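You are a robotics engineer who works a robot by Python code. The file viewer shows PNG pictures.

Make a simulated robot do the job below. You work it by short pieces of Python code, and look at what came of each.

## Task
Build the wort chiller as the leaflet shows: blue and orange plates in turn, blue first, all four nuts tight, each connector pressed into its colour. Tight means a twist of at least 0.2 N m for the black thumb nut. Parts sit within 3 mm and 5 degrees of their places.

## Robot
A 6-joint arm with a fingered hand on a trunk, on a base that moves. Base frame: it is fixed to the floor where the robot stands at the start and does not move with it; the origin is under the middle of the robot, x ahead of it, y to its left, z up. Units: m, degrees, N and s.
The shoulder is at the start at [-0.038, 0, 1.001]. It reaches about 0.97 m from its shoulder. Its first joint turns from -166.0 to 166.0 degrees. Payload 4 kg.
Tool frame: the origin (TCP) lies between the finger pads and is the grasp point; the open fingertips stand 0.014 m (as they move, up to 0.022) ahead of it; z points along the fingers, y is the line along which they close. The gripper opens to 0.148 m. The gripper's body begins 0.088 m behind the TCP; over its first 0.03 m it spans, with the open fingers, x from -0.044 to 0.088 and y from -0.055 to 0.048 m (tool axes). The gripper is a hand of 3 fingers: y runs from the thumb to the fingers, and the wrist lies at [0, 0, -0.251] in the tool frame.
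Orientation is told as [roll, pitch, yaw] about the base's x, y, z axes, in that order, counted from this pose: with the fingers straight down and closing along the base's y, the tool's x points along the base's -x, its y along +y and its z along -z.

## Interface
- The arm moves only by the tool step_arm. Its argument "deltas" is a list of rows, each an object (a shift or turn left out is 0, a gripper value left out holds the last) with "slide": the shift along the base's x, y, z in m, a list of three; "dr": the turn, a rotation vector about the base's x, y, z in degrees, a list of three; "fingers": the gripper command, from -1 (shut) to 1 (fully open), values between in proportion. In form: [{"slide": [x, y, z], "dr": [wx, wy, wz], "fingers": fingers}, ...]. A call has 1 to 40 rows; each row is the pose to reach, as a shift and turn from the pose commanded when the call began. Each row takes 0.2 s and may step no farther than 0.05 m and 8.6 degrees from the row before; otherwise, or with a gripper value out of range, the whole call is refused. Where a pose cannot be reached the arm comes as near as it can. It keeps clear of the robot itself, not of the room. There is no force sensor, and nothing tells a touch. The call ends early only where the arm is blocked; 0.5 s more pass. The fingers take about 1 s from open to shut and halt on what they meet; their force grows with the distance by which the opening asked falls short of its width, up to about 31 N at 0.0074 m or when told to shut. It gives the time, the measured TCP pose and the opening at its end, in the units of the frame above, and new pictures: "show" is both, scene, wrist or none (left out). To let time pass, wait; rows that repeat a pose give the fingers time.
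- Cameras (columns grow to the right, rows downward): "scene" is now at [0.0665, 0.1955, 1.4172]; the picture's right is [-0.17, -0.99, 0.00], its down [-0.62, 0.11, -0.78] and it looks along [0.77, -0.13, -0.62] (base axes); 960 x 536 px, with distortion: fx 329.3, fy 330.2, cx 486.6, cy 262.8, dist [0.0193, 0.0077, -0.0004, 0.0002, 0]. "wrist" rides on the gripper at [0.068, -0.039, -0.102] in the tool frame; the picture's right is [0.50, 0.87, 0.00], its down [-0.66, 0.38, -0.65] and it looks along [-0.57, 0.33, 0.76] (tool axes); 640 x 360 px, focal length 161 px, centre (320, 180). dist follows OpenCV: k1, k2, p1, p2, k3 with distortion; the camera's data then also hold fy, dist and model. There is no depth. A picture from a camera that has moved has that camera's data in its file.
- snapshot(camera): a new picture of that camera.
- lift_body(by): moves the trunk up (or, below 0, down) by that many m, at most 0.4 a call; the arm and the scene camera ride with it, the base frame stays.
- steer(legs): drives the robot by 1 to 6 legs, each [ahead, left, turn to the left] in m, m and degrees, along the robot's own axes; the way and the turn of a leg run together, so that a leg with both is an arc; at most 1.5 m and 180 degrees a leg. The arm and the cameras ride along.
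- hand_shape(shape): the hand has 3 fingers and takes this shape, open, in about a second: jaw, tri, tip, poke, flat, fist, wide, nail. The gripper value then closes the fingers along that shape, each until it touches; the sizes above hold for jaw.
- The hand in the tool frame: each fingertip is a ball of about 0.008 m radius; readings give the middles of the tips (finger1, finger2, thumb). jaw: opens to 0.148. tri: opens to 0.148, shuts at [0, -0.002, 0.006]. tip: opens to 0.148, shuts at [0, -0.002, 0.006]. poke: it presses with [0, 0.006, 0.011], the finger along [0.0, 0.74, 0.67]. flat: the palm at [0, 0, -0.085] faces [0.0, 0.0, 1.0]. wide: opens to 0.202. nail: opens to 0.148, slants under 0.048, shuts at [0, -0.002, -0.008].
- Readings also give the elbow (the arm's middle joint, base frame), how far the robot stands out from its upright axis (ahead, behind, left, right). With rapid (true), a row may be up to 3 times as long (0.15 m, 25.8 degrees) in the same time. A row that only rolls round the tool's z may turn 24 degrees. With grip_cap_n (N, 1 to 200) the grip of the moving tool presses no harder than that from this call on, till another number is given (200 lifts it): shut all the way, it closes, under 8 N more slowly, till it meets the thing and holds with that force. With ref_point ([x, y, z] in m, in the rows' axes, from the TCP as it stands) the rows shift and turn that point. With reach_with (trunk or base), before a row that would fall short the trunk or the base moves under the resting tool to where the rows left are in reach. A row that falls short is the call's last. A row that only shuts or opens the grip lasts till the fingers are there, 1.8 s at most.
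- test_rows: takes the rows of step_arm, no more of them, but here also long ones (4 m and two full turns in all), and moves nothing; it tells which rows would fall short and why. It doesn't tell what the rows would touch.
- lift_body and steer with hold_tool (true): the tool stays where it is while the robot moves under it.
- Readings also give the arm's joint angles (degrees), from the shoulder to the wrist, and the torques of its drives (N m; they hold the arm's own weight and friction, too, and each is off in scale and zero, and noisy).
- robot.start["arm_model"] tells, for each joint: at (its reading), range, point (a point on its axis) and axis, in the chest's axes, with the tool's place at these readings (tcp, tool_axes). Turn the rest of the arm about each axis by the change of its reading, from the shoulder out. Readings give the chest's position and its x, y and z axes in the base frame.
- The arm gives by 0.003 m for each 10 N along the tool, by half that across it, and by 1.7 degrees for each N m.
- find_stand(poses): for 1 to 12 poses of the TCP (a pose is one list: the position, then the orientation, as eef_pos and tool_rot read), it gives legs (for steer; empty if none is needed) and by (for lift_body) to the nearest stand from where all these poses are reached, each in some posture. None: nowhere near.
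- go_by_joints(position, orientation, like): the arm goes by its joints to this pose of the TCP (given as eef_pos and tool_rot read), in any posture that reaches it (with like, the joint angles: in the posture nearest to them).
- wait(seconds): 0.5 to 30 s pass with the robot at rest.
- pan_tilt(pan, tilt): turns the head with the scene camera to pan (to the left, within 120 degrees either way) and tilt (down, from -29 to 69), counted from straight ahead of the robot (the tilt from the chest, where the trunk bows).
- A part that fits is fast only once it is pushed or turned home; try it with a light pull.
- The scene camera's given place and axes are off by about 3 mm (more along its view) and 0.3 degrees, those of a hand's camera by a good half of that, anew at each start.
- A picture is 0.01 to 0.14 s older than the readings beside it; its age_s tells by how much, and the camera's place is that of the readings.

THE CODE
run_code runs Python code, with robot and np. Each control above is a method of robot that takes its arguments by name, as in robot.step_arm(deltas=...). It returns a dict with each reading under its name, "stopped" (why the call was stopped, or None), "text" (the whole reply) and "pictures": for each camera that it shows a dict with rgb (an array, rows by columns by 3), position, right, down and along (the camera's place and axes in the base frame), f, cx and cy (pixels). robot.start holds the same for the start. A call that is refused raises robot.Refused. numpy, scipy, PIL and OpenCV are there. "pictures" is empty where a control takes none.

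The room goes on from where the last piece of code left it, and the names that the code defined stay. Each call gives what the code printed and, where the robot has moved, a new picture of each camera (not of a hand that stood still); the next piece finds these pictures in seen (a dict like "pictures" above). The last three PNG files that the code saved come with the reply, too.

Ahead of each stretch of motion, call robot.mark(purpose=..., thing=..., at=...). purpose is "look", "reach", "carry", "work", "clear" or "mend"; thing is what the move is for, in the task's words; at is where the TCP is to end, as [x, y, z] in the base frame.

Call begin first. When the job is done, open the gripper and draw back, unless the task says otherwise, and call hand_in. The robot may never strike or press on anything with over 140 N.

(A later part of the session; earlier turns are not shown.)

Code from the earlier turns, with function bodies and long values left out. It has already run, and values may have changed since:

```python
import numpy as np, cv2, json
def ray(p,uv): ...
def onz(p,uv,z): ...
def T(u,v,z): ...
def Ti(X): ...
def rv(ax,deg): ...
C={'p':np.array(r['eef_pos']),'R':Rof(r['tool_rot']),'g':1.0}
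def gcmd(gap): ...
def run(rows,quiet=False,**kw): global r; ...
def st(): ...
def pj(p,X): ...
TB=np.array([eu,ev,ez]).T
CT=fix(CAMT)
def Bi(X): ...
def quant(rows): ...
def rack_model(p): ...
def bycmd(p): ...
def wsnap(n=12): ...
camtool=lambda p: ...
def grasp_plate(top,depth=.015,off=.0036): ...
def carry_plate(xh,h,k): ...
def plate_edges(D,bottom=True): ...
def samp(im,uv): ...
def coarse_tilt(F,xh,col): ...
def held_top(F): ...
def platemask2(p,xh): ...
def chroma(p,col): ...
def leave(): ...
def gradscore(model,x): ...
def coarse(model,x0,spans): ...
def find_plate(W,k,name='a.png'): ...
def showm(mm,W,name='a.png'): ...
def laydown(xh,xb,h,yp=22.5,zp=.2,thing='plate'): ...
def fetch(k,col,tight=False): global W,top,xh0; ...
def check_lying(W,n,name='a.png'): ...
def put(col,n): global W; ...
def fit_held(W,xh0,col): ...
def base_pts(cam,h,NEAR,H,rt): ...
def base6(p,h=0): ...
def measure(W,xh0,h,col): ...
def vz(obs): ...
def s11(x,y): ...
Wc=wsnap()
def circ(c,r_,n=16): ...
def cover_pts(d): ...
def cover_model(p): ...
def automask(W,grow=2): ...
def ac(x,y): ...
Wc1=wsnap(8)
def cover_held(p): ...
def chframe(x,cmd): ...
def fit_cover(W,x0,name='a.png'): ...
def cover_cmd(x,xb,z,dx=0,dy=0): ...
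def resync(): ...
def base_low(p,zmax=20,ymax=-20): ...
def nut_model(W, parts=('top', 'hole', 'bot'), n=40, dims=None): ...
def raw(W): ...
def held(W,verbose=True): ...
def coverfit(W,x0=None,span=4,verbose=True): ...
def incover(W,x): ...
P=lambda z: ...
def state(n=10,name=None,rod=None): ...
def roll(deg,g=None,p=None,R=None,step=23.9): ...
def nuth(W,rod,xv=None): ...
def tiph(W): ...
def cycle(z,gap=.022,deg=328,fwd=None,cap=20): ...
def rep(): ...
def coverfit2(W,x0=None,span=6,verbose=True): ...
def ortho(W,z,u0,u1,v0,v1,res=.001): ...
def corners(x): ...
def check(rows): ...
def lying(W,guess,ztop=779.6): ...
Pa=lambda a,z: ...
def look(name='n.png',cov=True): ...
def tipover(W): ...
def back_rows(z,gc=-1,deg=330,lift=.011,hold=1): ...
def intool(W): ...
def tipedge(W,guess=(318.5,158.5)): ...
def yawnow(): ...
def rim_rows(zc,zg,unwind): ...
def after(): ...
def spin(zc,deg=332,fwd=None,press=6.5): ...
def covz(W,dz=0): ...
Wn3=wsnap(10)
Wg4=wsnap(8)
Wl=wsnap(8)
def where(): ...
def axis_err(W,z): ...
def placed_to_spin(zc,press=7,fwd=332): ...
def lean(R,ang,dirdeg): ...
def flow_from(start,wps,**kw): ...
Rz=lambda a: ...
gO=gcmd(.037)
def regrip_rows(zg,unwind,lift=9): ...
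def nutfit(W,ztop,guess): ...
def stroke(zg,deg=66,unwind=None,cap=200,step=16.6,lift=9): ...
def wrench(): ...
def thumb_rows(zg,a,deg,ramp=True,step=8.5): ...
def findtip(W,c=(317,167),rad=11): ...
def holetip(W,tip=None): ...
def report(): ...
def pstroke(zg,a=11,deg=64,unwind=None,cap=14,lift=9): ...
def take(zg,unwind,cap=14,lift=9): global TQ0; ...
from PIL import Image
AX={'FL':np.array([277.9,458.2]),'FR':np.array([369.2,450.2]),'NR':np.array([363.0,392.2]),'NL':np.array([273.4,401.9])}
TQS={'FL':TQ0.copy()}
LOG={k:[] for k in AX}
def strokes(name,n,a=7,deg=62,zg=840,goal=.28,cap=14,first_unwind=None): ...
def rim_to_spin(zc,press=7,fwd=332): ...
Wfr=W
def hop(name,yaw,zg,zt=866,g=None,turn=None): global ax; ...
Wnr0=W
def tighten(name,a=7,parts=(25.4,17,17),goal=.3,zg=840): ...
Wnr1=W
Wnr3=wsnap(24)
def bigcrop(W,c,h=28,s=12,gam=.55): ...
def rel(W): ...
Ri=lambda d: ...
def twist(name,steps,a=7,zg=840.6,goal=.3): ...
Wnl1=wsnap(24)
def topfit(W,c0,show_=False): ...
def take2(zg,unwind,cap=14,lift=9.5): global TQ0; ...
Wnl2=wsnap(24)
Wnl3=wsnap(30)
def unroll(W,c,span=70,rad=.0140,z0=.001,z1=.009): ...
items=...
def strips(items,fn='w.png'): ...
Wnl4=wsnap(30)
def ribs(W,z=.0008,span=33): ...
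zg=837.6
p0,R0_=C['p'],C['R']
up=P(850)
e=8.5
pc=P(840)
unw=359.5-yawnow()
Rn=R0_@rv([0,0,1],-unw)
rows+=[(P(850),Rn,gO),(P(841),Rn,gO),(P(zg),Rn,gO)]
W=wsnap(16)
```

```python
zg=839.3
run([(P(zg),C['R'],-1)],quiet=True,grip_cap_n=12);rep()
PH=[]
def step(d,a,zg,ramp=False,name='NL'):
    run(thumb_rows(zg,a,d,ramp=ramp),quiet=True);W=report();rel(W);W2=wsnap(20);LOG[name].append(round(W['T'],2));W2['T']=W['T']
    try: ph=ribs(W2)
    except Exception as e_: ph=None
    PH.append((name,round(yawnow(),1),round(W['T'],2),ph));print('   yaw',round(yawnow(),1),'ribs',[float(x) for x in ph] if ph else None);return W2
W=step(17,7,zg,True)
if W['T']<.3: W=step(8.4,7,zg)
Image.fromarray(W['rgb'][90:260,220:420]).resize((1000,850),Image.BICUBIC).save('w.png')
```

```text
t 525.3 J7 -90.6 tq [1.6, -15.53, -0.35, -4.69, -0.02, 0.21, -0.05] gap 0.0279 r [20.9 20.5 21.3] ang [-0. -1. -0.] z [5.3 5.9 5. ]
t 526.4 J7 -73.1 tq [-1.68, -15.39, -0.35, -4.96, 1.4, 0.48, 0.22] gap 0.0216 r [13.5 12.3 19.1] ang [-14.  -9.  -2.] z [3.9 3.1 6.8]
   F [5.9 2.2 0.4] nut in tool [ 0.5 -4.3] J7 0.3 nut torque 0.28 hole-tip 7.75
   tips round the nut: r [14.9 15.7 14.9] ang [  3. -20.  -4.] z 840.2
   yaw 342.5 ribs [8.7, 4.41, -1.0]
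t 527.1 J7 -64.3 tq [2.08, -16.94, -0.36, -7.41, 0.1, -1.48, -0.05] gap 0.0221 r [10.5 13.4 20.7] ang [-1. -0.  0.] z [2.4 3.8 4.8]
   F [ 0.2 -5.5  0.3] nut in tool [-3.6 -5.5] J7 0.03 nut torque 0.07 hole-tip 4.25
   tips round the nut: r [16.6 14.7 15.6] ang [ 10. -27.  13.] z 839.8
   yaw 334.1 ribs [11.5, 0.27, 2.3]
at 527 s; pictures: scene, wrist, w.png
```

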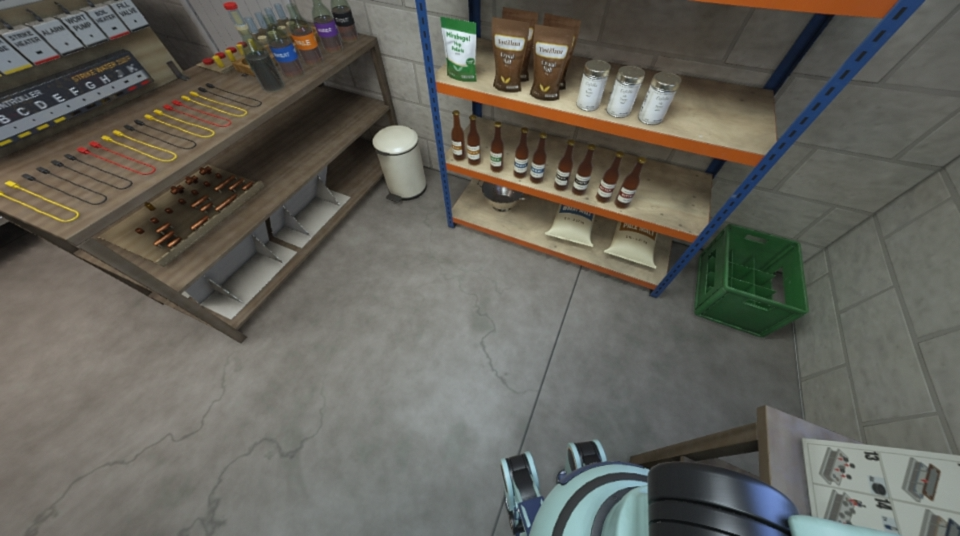

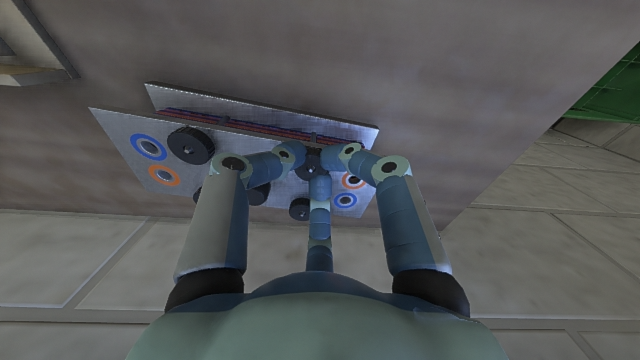

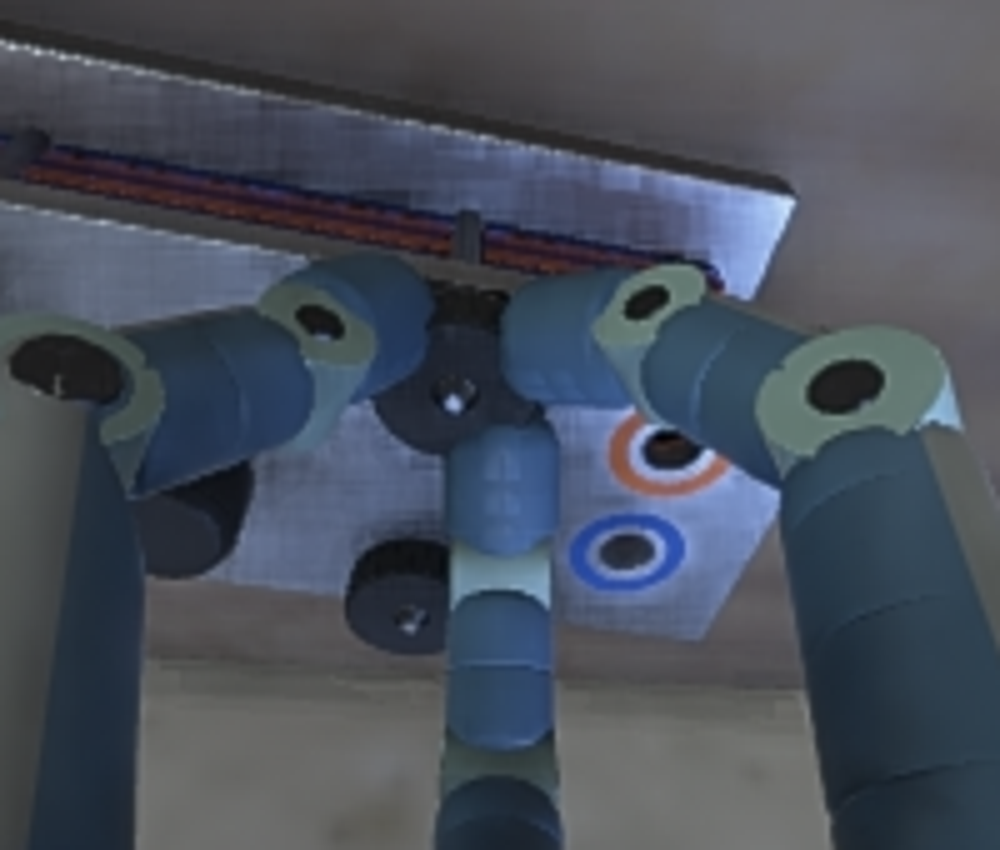

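```python
robot.mark(purpose='reach',thing='black thumb nut (far left)',at=[float(x) for x in Pa(AX['FL'],839.6)])
rows=hop('FL',297,839.6,zt=870)
for p_,R_,g_ in rows: print((Ti(p_)*1e3).round(1),round((np.degrees(np.arctan2(R_[1,1],R_[0,1]))-90-46.6)%360,1),round(g_,2))
```

```text
[271.4 403.2 839.3] 334.1 -1
[271.4 403.2 839.3] 334.1 -0.5
[271.4 403.2 848.2] 331.8 -0.5
[271.4 403.4 861.1] 327.6 -0.5
[272.6 413.6 869.9] 320.3 -0.5
[274.7 430.7 870. ] 312.8 -0.5
[276.7 447.9 869.9] 305.2 -0.5
[277.9 458.2 859.5] 298.6 -0.5
[277.9 458.2 847.3] 297.0 -0.5
[277.9 458.2 839.6] 297.0 -0.5
at 527 s; pictures: none, as the robot has not moved
```

```python
gH=gcmd(.029)
rows=[(p_,R_,gH if i in(1,2) else g_) for i,(p_,R_,g_) in enumerate(rows)]
run(rows);TQ0=TQS['FL'].copy();print(wrench().round(1))
W=wsnap(16);Wfl0=W;rel(W);print(ribs(W),holetip(W))
Image.fromarray(W['rgb'][90:260,220:420]).resize((1000,850),Image.BICUBIC).save('w.png')
```

```text
t 530.1 uvz [0.2787 0.4573 0.8403] err mm [ 0.8 -0.9  0.7] deg [0.  0.  0.1] gap 0.0377 
  J [119.4, 76.1, 0.0, 38.3, 8.6, 70.3, -26.2] tq [2.07, -17.28, -0.31, -6.01, 0.0, -0.12, -0.05] 
  tips [[0.023, 0.0123, 0.0058], [-0.0224, 0.0131, 0.0055], [0.0, -0.0249, 0.0054]]
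[-0.1  0.6 -1.1]
   tips round the nut: r [27.8 21.6 28.2] ang [-11.   2.   7.] z 840.3
(np.float64(1.8), np.float64(2.2), np.float64(0.2)) 4.35
at 530 s; pictures: scene, wrist, w.png
```

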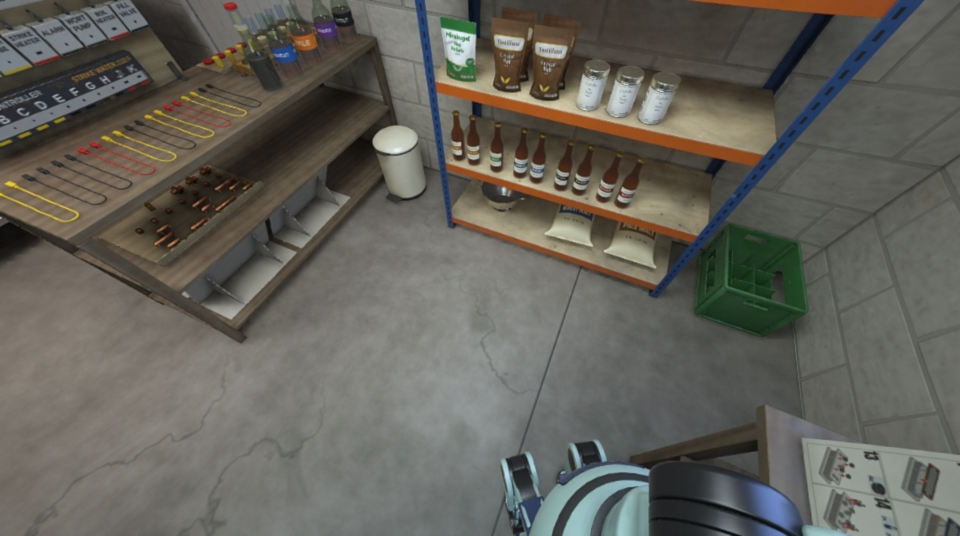

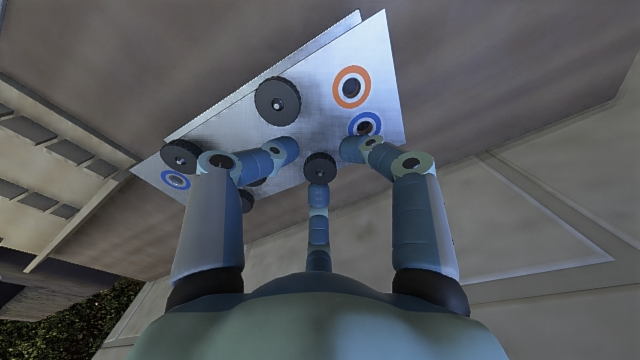

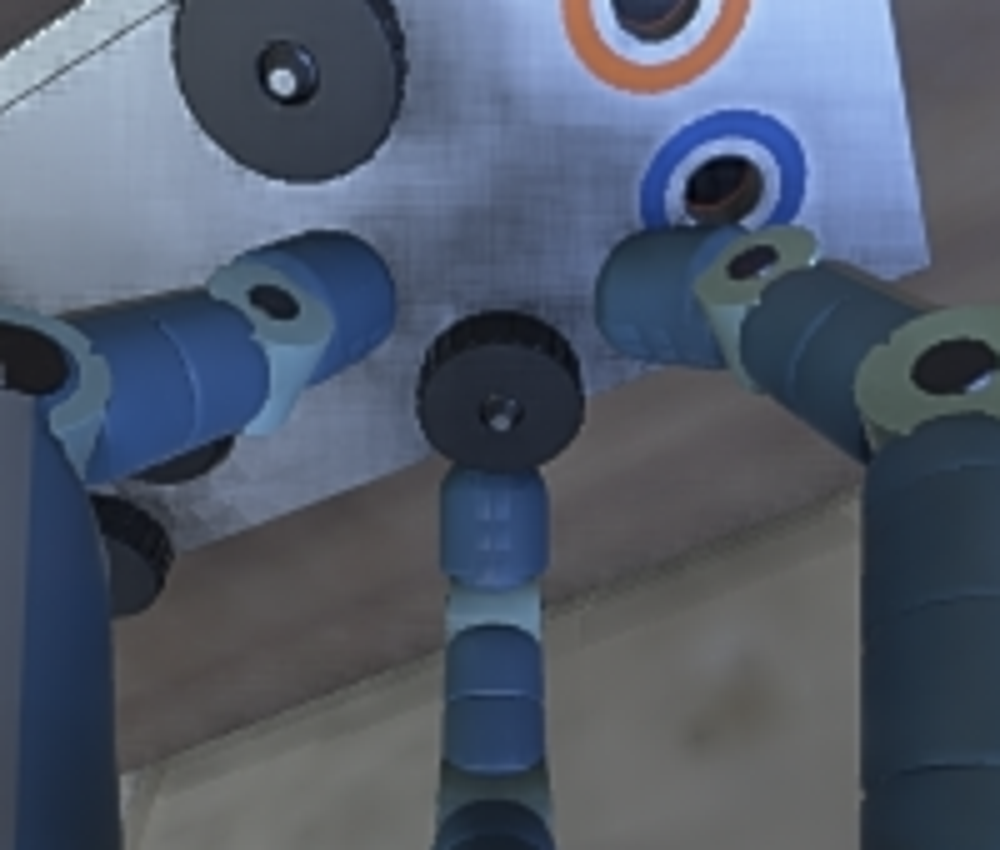

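```python
AX['FL']=np.array([278.7,460.8]);ax=AX['FL'].copy();zg=839.5
robot.mark(purpose='work',thing='black thumb nut (far left)',at=[float(x) for x in P(zg)])
run([(P(zg+.5),C['R'],gO),(P(zg),C['R'],-1)],quiet=True,grip_cap_n=12);rep()
W=step(15,7,zg,True,'FL')
if W['T']<.29: W=step(5,7,zg,False,'FL')
Image.fromarray(W['rgb'][90:260,220:420]).resize((1000,850),Image.BICUBIC).save('w.png')
```

```text
t 530.9 J7 -26.1 tq [1.9, -16.56, -0.34, -5.77, 0.04, -0.23, -0.06] gap 0.0255 r [20.4 21.1 20. ] ang [-0.  1. -0.] z [6.2 5.8 6.5]
t 532.0 J7 -10.6 tq [2.3, -18.3, -0.34, -7.15, 0.11, -1.63, 0.0] gap 0.0224 r [13.8 13.  18.8] ang [-11.   7.  -0.] z [3.  3.4 4.7]
   F [ 0.4 -5.4 -0.1] nut in tool [-1.4 -3.2] J7 0.08 nut torque 0.09 hole-tip 7.35
   tips round the nut: r [16.3 13.4 15.6] ang [-2. -8.  5.] z 839.4
   yaw 282.0 ribs [3.2, 3.08, 0.8]
t 532.6 J7 -5.9 tq [1.85, -17.79, -0.38, -7.05, 0.3, -1.15, -0.05] gap 0.0209 r [14.3 12.1 19. ] ang [-9. -4.  0.] z [4.4 4.3 4.8]
   F [ 1.  -3.5 -0.3] nut in tool [ 0.3 -4.3] J7 0.03 nut torque 0.03 hole-tip 8.1
   tips round the nut: r [16.1 15.1 14.7] ang [  6. -17.  -1.] z 840.5
   yaw 277.0 ribs [2.3, 3.41, 1.1]
at 533 s; pictures: scene, wrist, w.png
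```

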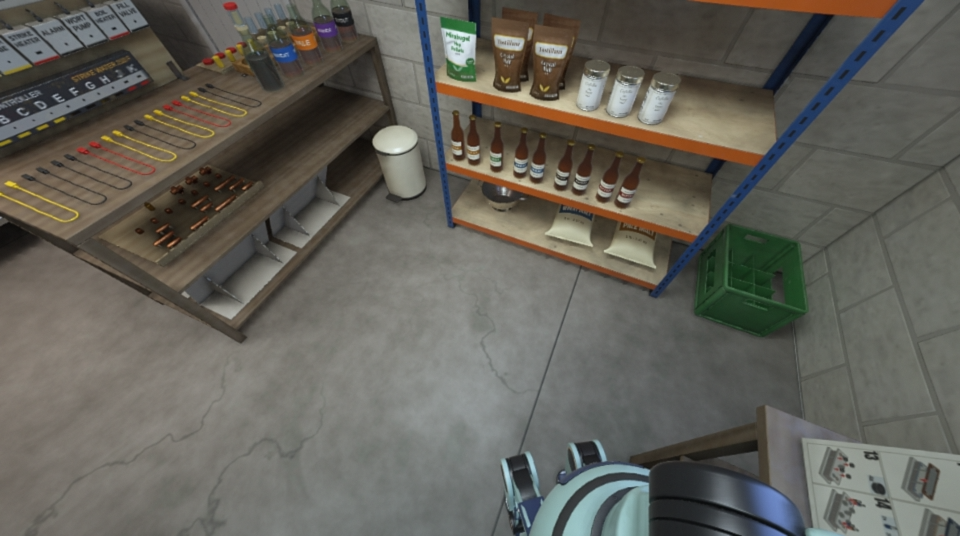

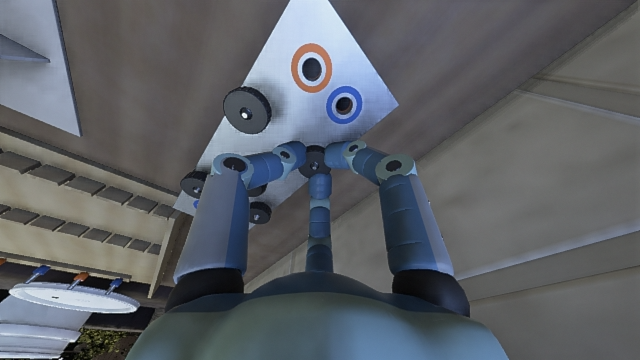

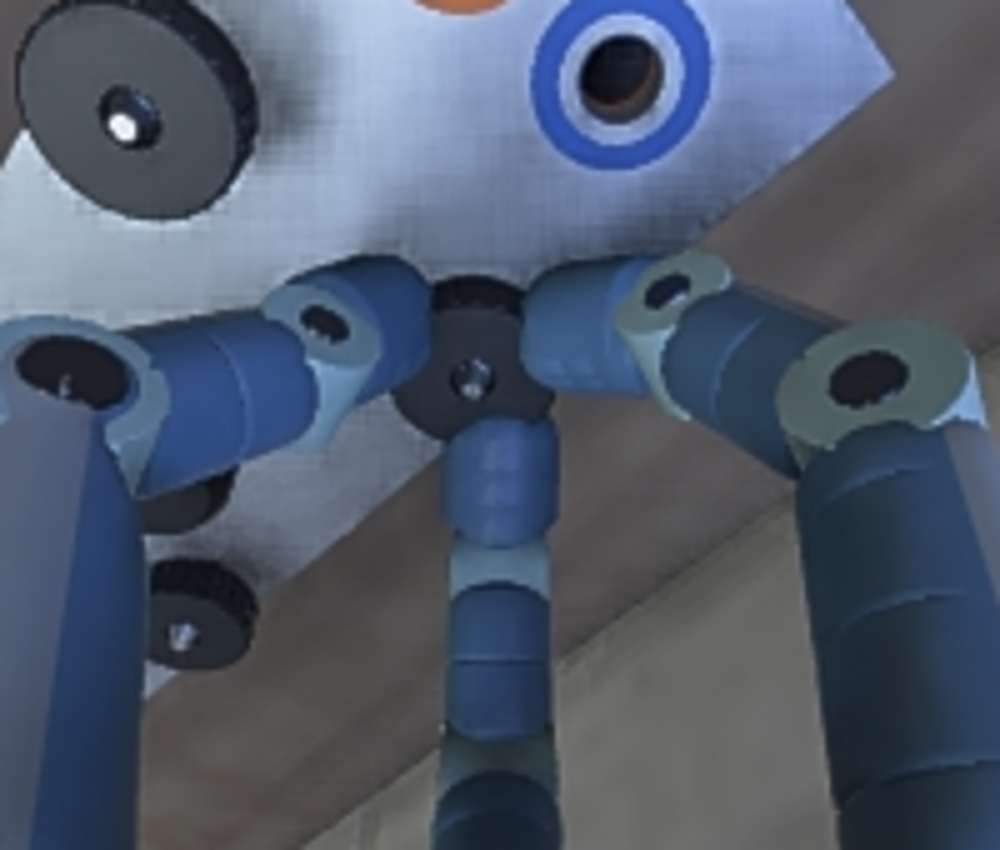

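```python
for i in range(5):
    W=step(7,9,839.0,False,'FL')
    if W['T']>=.27: break
Image.fromarray(W['rgb'][90:260,220:420]).resize((1000,850),Image.BICUBIC).save('w.png')
```

```text
t 533.2 J7 1.6 tq [1.59, -18.22, -0.32, -7.04, 0.41, -1.88, -0.08] gap 0.0212 r [13.4  9.8 20.2] ang [-22. -16.   0.] z [3.2 3.4 5.3]
   F [ 1.5 -6.3  0.7] nut in tool [ 0.7 -5.4] J7 0.0 nut torque -0.01 hole-tip 8.35
   tips round the nut: r [14.6 14.6 14.8] ang [  0. -29.  -3.] z 839.2
   yaw 270.0 ribs [5.4, 2.73, 0.8]
t 533.8 J7 8.0 tq [2.25, -17.83, -0.39, -7.68, 0.25, -1.63, 0.04] gap 0.0207 r [12.5  9.8 20.2] ang [-15. -16.   0.] z [2.8 3.4 5.3]
   F [ 0.7 -5.5  0. ] nut in tool [ 0.1 -5.5] J7 0.12 nut torque 0.11 hole-tip 6.7
   tips round the nut: r [14.9 14.4 14.7] ang [  6. -31.  -1.] z 839.3
   yaw 263.0 ribs [1.4, 2.94, 0.8]
t 534.4 J7 15.0 tq [2.34, -18.06, -0.33, -7.14, 0.18, -1.71, 0.08] gap 0.0203 r [12.5 10.1 20.2] ang [-15. -23.   0.] z [2.8 2.8 5.3]
   F [ 0.5 -5.7  0.3] nut in tool [ 0.6 -5.4] J7 0.16 nut torque 0.15 hole-tip 8.35
   tips round the nut: r [14.4 15.  14.9] ang [  7. -34.  -2.] z 840.3
   yaw 256.0 ribs [1.7, 3.86, 0.8]
t 535.0 J7 21.8 tq [2.88, -17.85, -0.36, -8.02, -0.18, -1.87, 0.19] gap 0.0208 r [12.6 10.2 20.2] ang [-11. -38.   0.] z [3.6 1.7 5.3]
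   F [-0.7 -6.5  0.1] nut in tool [ 1.2 -5.2] J7 0.27 nut torque 0.25 hole-tip 7.6
   tips round the nut: r [14.3 15.5 15. ] ang [ 11. -41.  -4.] z 839.7
   yaw 249.0 ribs [1.5, 2.33, 0.5]
t 535.5 J7 28.5 tq [5.51, -16.93, -0.34, -6.17, -1.16, -1.0, -0.07] gap 0.0209 r [12.3  9.2 19. ] ang [-21. -31.  -2.] z [2.2 2.6 5.6]
   F [-4.9 -3.   0.1] nut in tool [-2.4 -5.1] J7 0.01 nut torque 0.04 hole-tip 9.15
   tips round the nut: r [16.2 13.3 14. ] ang [ -4. -51.   8.] z 838.7
   yaw 242.0 ribs [4.5, 3.26, 0.2]
at 536 s; pictures: scene, wrist, w.png
```

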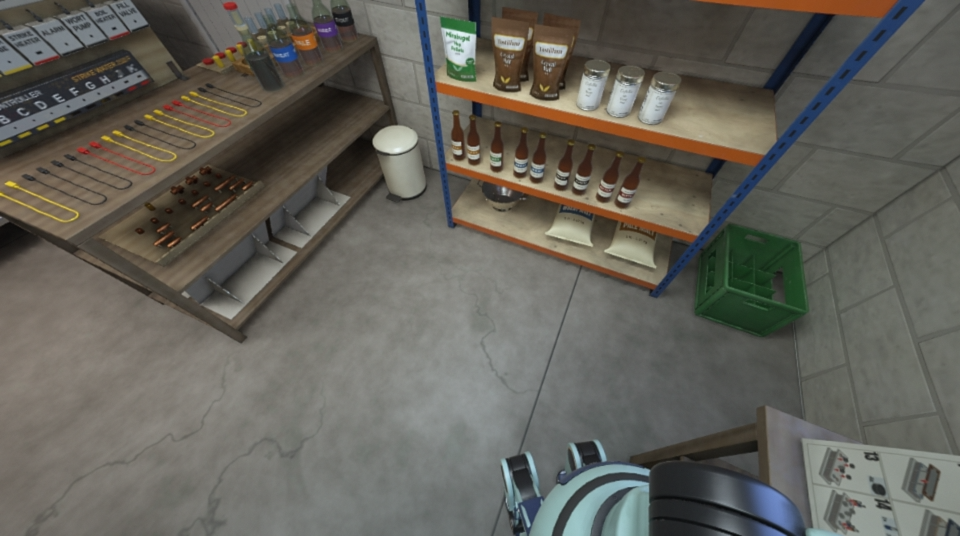

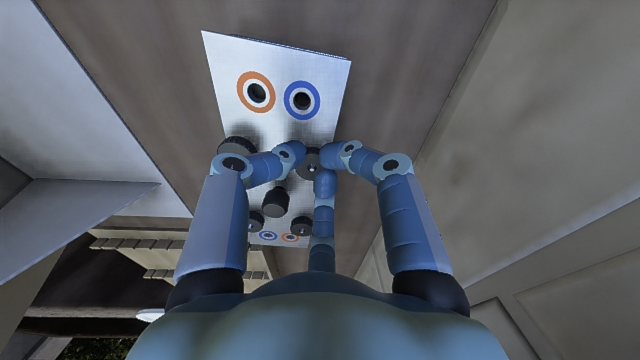

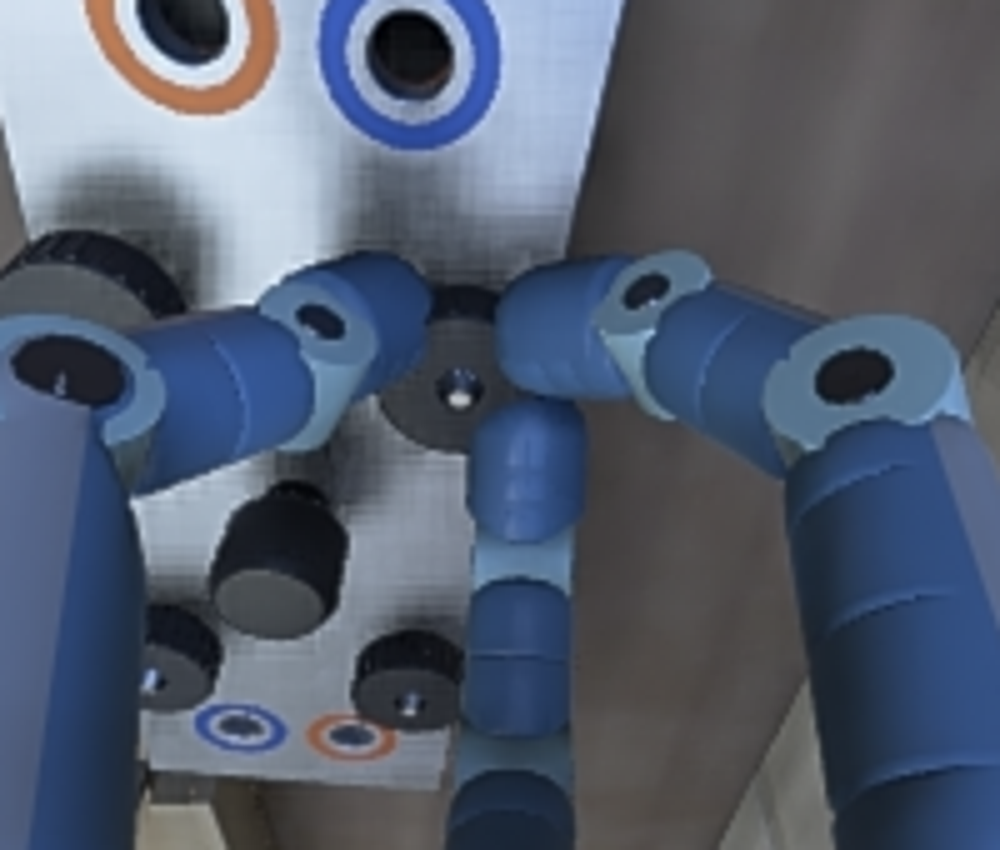

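```python
AX['NR']=np.array([361.4,393.0])
robot.mark(purpose='reach',thing='black thumb nut (near right)',at=[float(x) for x in Pa(AX['NR'],839.8)])
rows=hop('NR',354.5,839.8,zt=872)
rows=[(p_,R_,gH if i in(1,2) else g_) for i,(p_,R_,g_) in enumerate(rows)]
for p_,R_,g_ in rows: print((Ti(p_)*1e3).round(1),round((np.degrees(np.arctan2(R_[1,1],R_[0,1]))-90-46.6)%360,1),round(g_,2))
run(rows);TQ0=TQS['NR'].copy();TQ0[6]=-.08;print(wrench().round(1))
W=wsnap(16);rel(W);print(ribs(W),holetip(W));X=onz(CT,findtip(W),.001)-[.0005,.0009,0];off=(C['R']@[X[0],X[1],0])@TB*1e3;print(off)
Image.fromarray(W['rgb'][90:260,220:420]).resize((1000,850),Image.BICUBIC).save('w.png')
```

```text
[278.7 460.8 839. ] 242.0 -1
[278.7 460.8 839. ] 242.0 -0.61
[278.7 460.8 848.5] 249.4 -0.61
[278.7 460.8 858.1] 257.7 -0.5
[279.7 460.  866.4] 266.0 -0.5
[284.1 456.3 871.2] 274.3 -0.5
[292.7 449.3 872. ] 282.5 -0.5
[302.1 441.6 872. ] 290.8 -0.5
[311.4 434.  872. ] 299.1 -0.5
[320.8 426.3 872. ] 307.3 -0.5
[330.1 418.6 872. ] 315.6 -0.5
[339.5 411.  872. ] 323.9 -0.5
[348.8 403.3 872. ] 332.2 -0.5
[357.4 396.3 870.8] 340.4 -0.5
[361.4 393.  862.2] 348.7 -0.5
[361.4 393.  848.5] 354.2 -0.5
[361.4 393.  839.8] 354.5 -0.5
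t 539.8 uvz [0.3637 0.3935 0.8407] err mm [2.3 0.5 0.9] deg [ 0.1 -0.1  0.1] gap 0.0359 
  J [126.6, 62.8, 0.0, 68.2, 8.8, 54.8, -93.1] tq [1.3, -14.46, -0.31, -5.11, 0.01, -0.19, -0.07] 
  tips [[0.0226, 0.013, 0.0062], [-0.0229, 0.0126, 0.0064], [-0.0004, -0.0264, 0.0063]]
[ 0.3 -1.2  1.4]
   tips round the nut: r [27.3 24.8 26.6] ang [-2. -0.  2.] z 840.7
(np.float64(12.3), np.float64(1.4), np.float64(0.8)) 4.85
[0.0875 1.1287 0.    ]
at 540 s; pictures: scene, wrist, w.png
```

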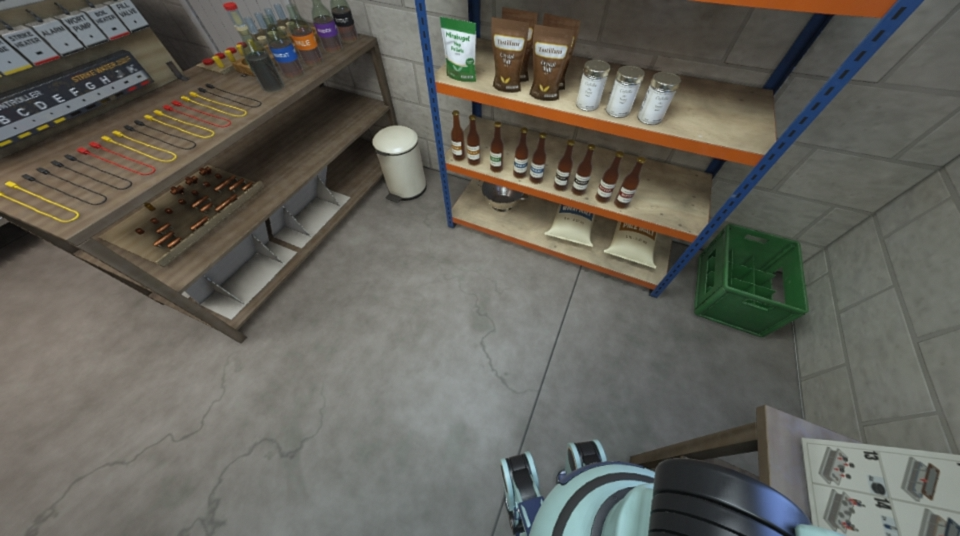

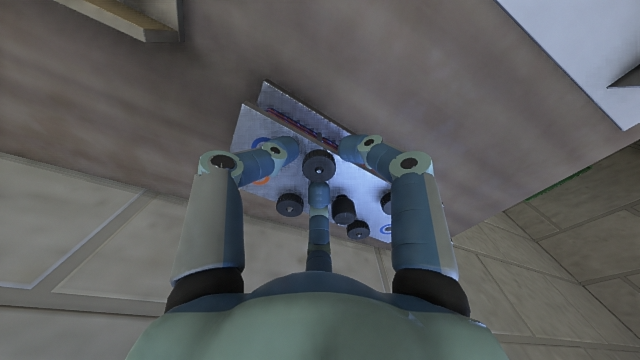

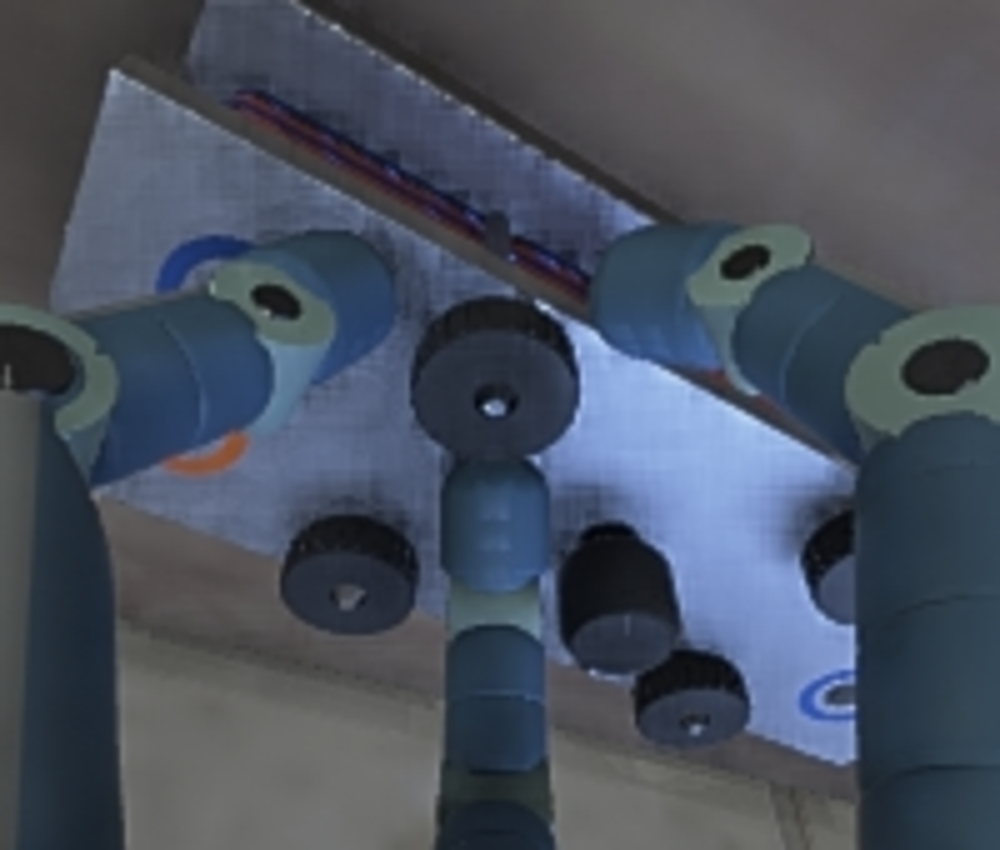

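```python
ax=np.array([361.6,393.8]);zg=839.6
robot.mark(purpose='work',thing='black thumb nut (near right)',at=[float(x) for x in P(zg)])
run([(P(zg),C['R'],-1)],quiet=True,grip_cap_n=14);rep()
W=step(17,7,zg,True,'NR')
for i in range(2):
    if W['T']<.27: W=step(6,7.5,zg,False,'NR')
Image.fromarray(W['rgb'][90:260,220:420]).resize((1000,850),Image.BICUBIC).save('w.png')
```

```text
t 540.5 J7 -92.8 tq [1.48, -15.13, -0.32, -5.23, 0.05, -0.21, -0.12] gap 0.0212 r [19.1 20.6 18.4] ang [-2.  0.  1.] z [7.2 5.7 5.9]
t 541.6 J7 -75.8 tq [-2.01, -17.25, -0.3, -7.81, 1.34, -1.07, 0.03] gap 0.0184 r [16.9 15.6 17.5] ang [-24.  -0.  -0.] z [6.3 3.8 4.7]
   F [ 6.1 -5.6 -0.8] nut in tool [-1.4 -2. ] J7 0.11 nut torque 0.13 hole-tip None
   tips round the nut: r [18.6 15.6 15.5] ang [-18.  -9.   5.] z 839.0
   yaw 337.5 ribs [6.2, 4.14, -1.0]
t 542.3 J7 -69.8 tq [-1.99, -18.14, -0.27, -9.06, 1.56, -2.04, 0.13] gap 0.0185 r [16.9 16.1 15.4] ang [-26.   2.  -2.] z [5.5 4.  4.7]
   F [ 6.4 -9.4 -0.4] nut in tool [-2.7 -1.6] J7 0.21 nut torque 0.25 hole-tip 5.15
   tips round the nut: r [19.8 14.8 14. ] ang [-22.  -8.   9.] z 839.9
   yaw 331.5 ribs [5.9, 1.48, 2.3]
t 543.0 J7 -63.7 tq [-0.52, -16.88, -0.32, -8.98, 0.88, -2.03, -0.12] gap 0.0192 r [15.1 16.4 17.2] ang [-26.   5.   2.] z [5.1 4.4 5.3]
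   F [ 3.4 -9.1  0.7] nut in tool [-2.9 -2.3] J7 -0.04 nut torque -0.0 hole-tip 4.4
   tips round the nut: r [18.3 15.1 15.3] ang [-20.  -7.  13.] z 839.6
   yaw 325.5 ribs [1.8, 1.4, 2.3]
at 543 s; pictures: scene, wrist, w.png
```

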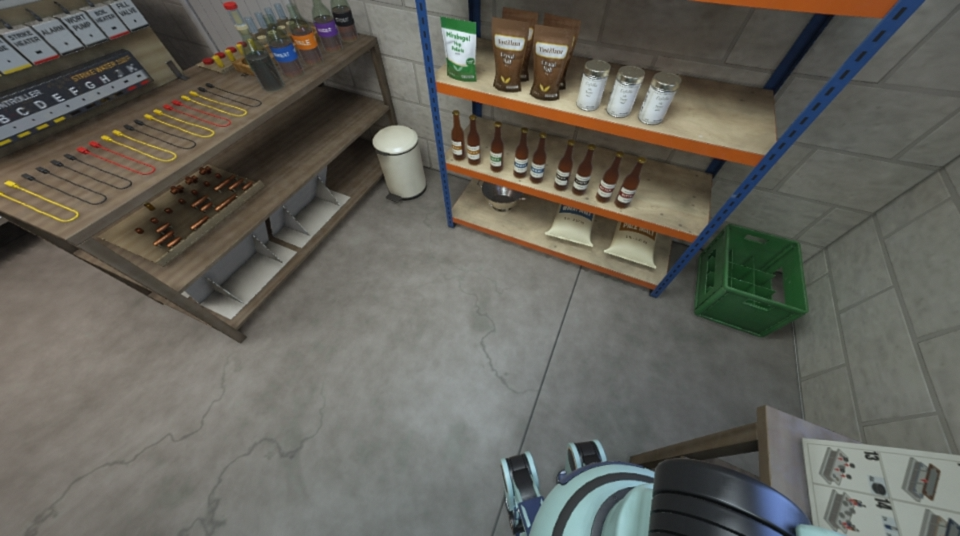

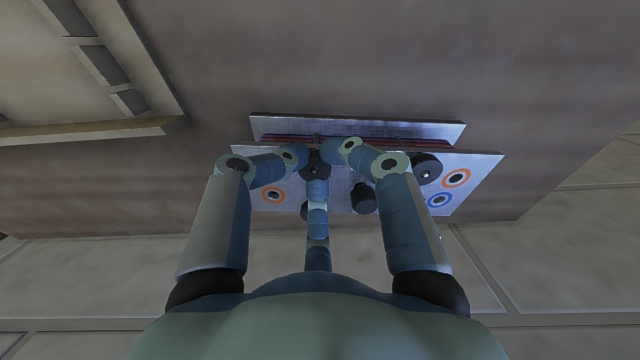

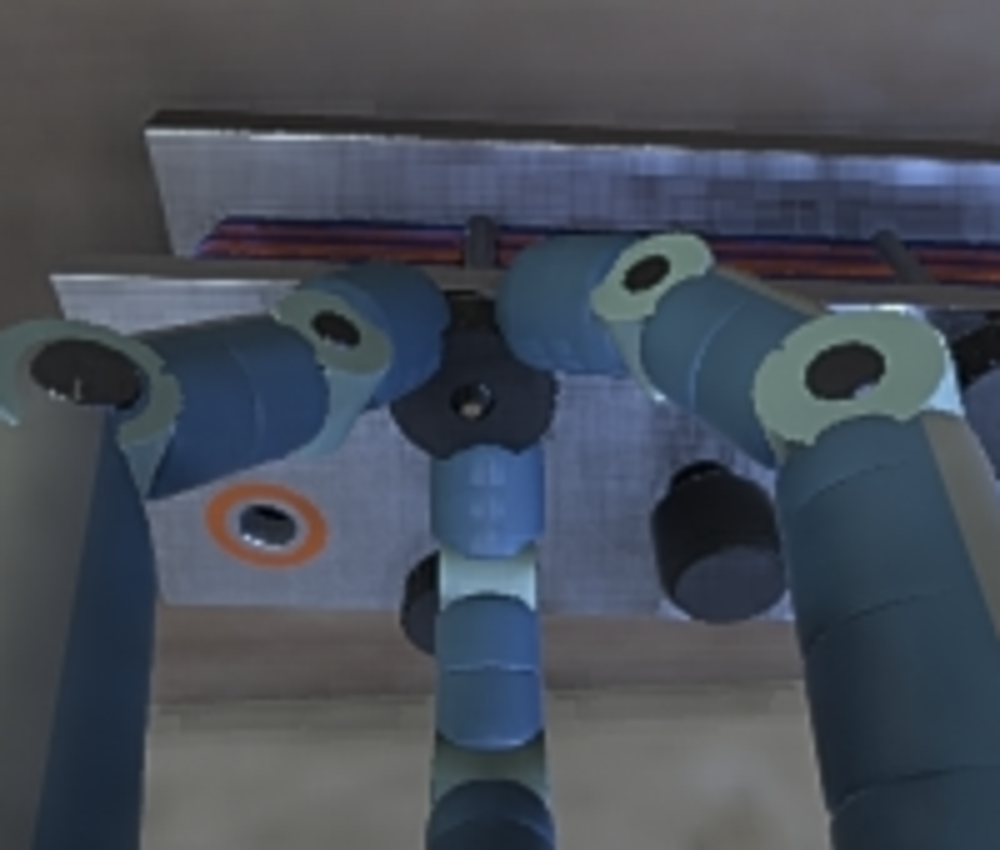

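```python
def cropat(W,X,h,s):
    u=pj(W,X)[0].round().astype(int);a=W['f32'] if 'f32' in W else W['rgb'].astype(float)
    a=np.pad(a,((h,h),(h,h),(0,0)));x,y=np.clip(u[0],0,a.shape[1]-2*h),np.clip(u[1],0,a.shape[0]-2*h)
    return np.array(Image.fromarray(np.clip((a[y:y+2*h,x:x+2*h]/255)**.8*270,0,255).astype(np.uint8)).resize((2*h*s,2*h*s),Image.BICUBIC))
res=[]
for k,v_ in list(globals().items()):
    if isinstance(v_,dict) and 'rgb' in v_ and 'position' in v_:
        for vv in (.08,.15,.22,.29):
            X=T(.957,vv,.795);d=X-np.array(v_['position'])
            if d@np.array(v_['along'])>.03:
                u=pj(v_,X)[0]
                if 10<u[0]<v_['rgb'].shape[1]-10 and 10<u[1]<v_['rgb'].shape[0]-10: res.append((round(v_['f']/np.linalg.norm(d)*1e-3,2),k,vv,u.round(),round(np.degrees(np.arcsin(-d[2]/np.linalg.norm(d))))))
res.sort(key=lambda x:-x[0]);print(*res[:24],sep='\n')
Image.fromarray(np.vstack([np.hstack([cropat(globals()[k],T(.957,vv,.795),30,8) for _,k,vv,_,_ in res[i:i+4]]) for i in (0,4,8)])).save('w.png')
```

```text
(np.float64(1.14), 'Wg4', 0.08, array([193., 165.]), 40)
(np.float64(1.05), 'Wn3', 0.08, array([207., 154.]), 45)
(np.float64(0.84), 'Wc1', 0.22, array([324., 231.]), 32)
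(np.float64(0.82), 'Wg4', 0.15, array([186., 218.]), 27)
(np.float64(0.8), 'Wc1', 0.15, array([262., 231.]), 30)
(np.float64(0.79), 'Wc1', 0.29, array([386., 231.]), 29)
(np.float64(0.78), 'Wn3', 0.15, array([197., 204.]), 31)
(np.float64(0.73), 'Wc', 0.22, array([324., 199.]), 43)
(np.float64(0.7), 'Wc', 0.15, array([272., 199.]), 40)
(np.float64(0.7), 'Wc', 0.29, array([375., 199.]), 40)
(np.float64(0.69), 'Wc1', 0.08, array([200., 231.]), 25)
(np.float64(0.68), 'Wl', 0.15, array([270.,  65.]), 75)
(np.float64(0.67), 'Wc2', 0.22, array([323., 196.]), 44)
(np.float64(0.66), 'Wg3', 0.08, array([268., 262.]), 21)
(np.float64(0.65), 'Wn2', 0.08, array([271., 248.]), 25)
(np.float64(0.64), 'Wc2', 0.15, array([276., 196.]), 42)
(np.float64(0.64), 'Wc2', 0.29, array([370., 196.]), 41)
(np.float64(0.63), 'Wc', 0.08, array([220., 199.]), 35)
(np.float64(0.62), 'Wg4', 0.22, array([182., 248.]), 20)
(np.float64(0.61), 'Wl', 0.22, array([242., 111.]), 61)
(np.float64(0.61), 'Wg3', 0.15, array([315., 273.]), 19)
(np.float64(0.6), 'Wn3', 0.22, array([191., 235.]), 24)
(np.float64(0.59), 'Wn2', 0.15, array([316., 260.]), 23)
(np.float64(0.59), 'Wg5', 0.29, array([361., 268.]), 19)
at 543 s; pictures: w.png
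```

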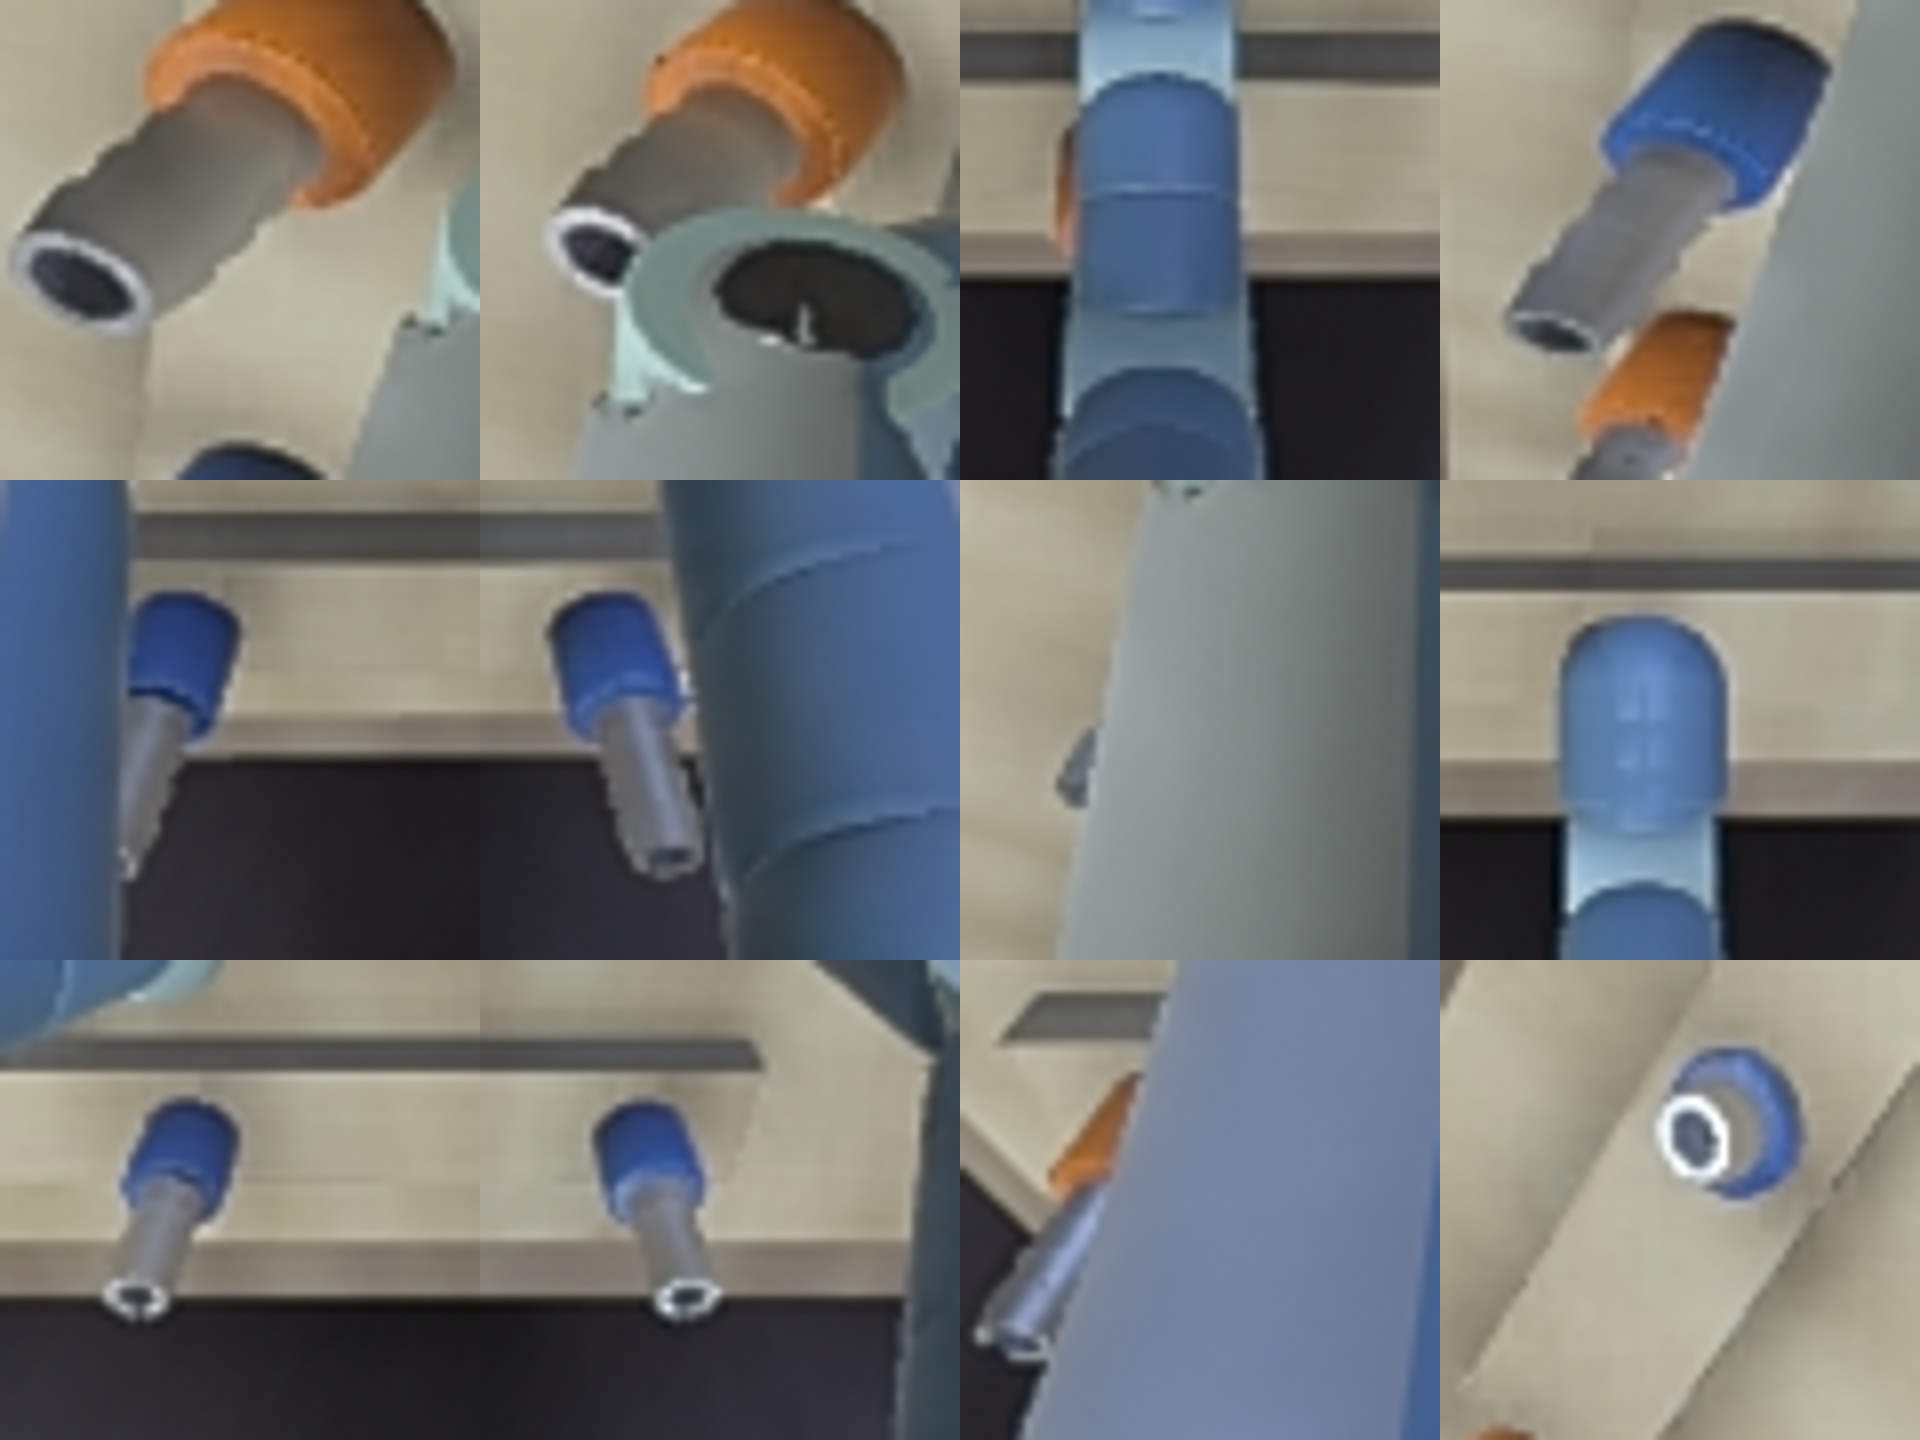

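```python
obs={1:[(Wg4,(172.75,169.75)),(Wn3,(192.1,155))],2:[(Wg4,(169.6,229.4)),(Wc,(258.6,210.6)),(Wl,(271.4,56.75))],4:[(Wc1,(379.25,247.4)),(Wc,(370.5,210.6))]}
def tri2(o):
    A=np.zeros((3,3));b=np.zeros(3)
    for W_,u in o:
        d=ray(W_,u);d=d/np.linalg.norm(d);M=np.eye(3)-np.outer(d,d);A+=M;b+=M@W_['position']
    return np.linalg.solve(A,b)
for k,o in obs.items():
    X=tri2(o);print(k,(Ti(X)*1e3).round(1),[(pj(W_,X)[0]-u).round(1) for W_,u in o])
    for z in (.812,.816): print('    at z',z,[(Ti(onz(W_,u,z))*1e3).round(1)[:2] for W_,u in o])
for k in ('Wg4','Wn3','Wc','Wc1','Wl'): print(k,(Ti(globals()[k]['position'])*1e3).round(0))
im=np.clip((Wg4['f32'][110:260,140:250]/255)**.8*270,0,255).astype(np.uint8)
Image.fromarray(im).resize((1100,1500),Image.BICUBIC).save('w.png')
```

```text
1 [959.4  71.2 811.3] [array([-0.3, -0.2]), array([0.3, 0.2])]
    at z 0.812 [array([958.8,  70.4]), array([959.2,  70.4])]
    at z 0.816 [array([956.6,  65.4]), array([957.4,  66.3])]
2 [957.9 137.6 814.5] [array([0.3, 0.2]), array([-0. , -0.1]), array([-0.2, -0.3])]
    at z 0.812 [array([959.6, 143. ]), array([961.3, 136. ]), array([957.9, 138.2])]
    at z 0.816 [array([957.2, 134. ]), array([956.3, 138.4]), array([957.4, 137.4])]
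4 [962.5 279.9 811.3] [array([ 0.8, -0.1]), array([-0.7,  0.1])]
    at z 0.812 [array([961.2, 278.5]), array([961.3, 280.4])]
    at z 0.816 [array([953.2, 275.5]), array([956.3, 278.4])]
Wg4 [917. -21. 886.]
Wn3 [918. -23. 903.]
Wc [795. 215. 944.]
Wc1 [794. 215. 895.]
Wl [ 930.   94. 1024.]
at 543 s; pictures: w.png
```

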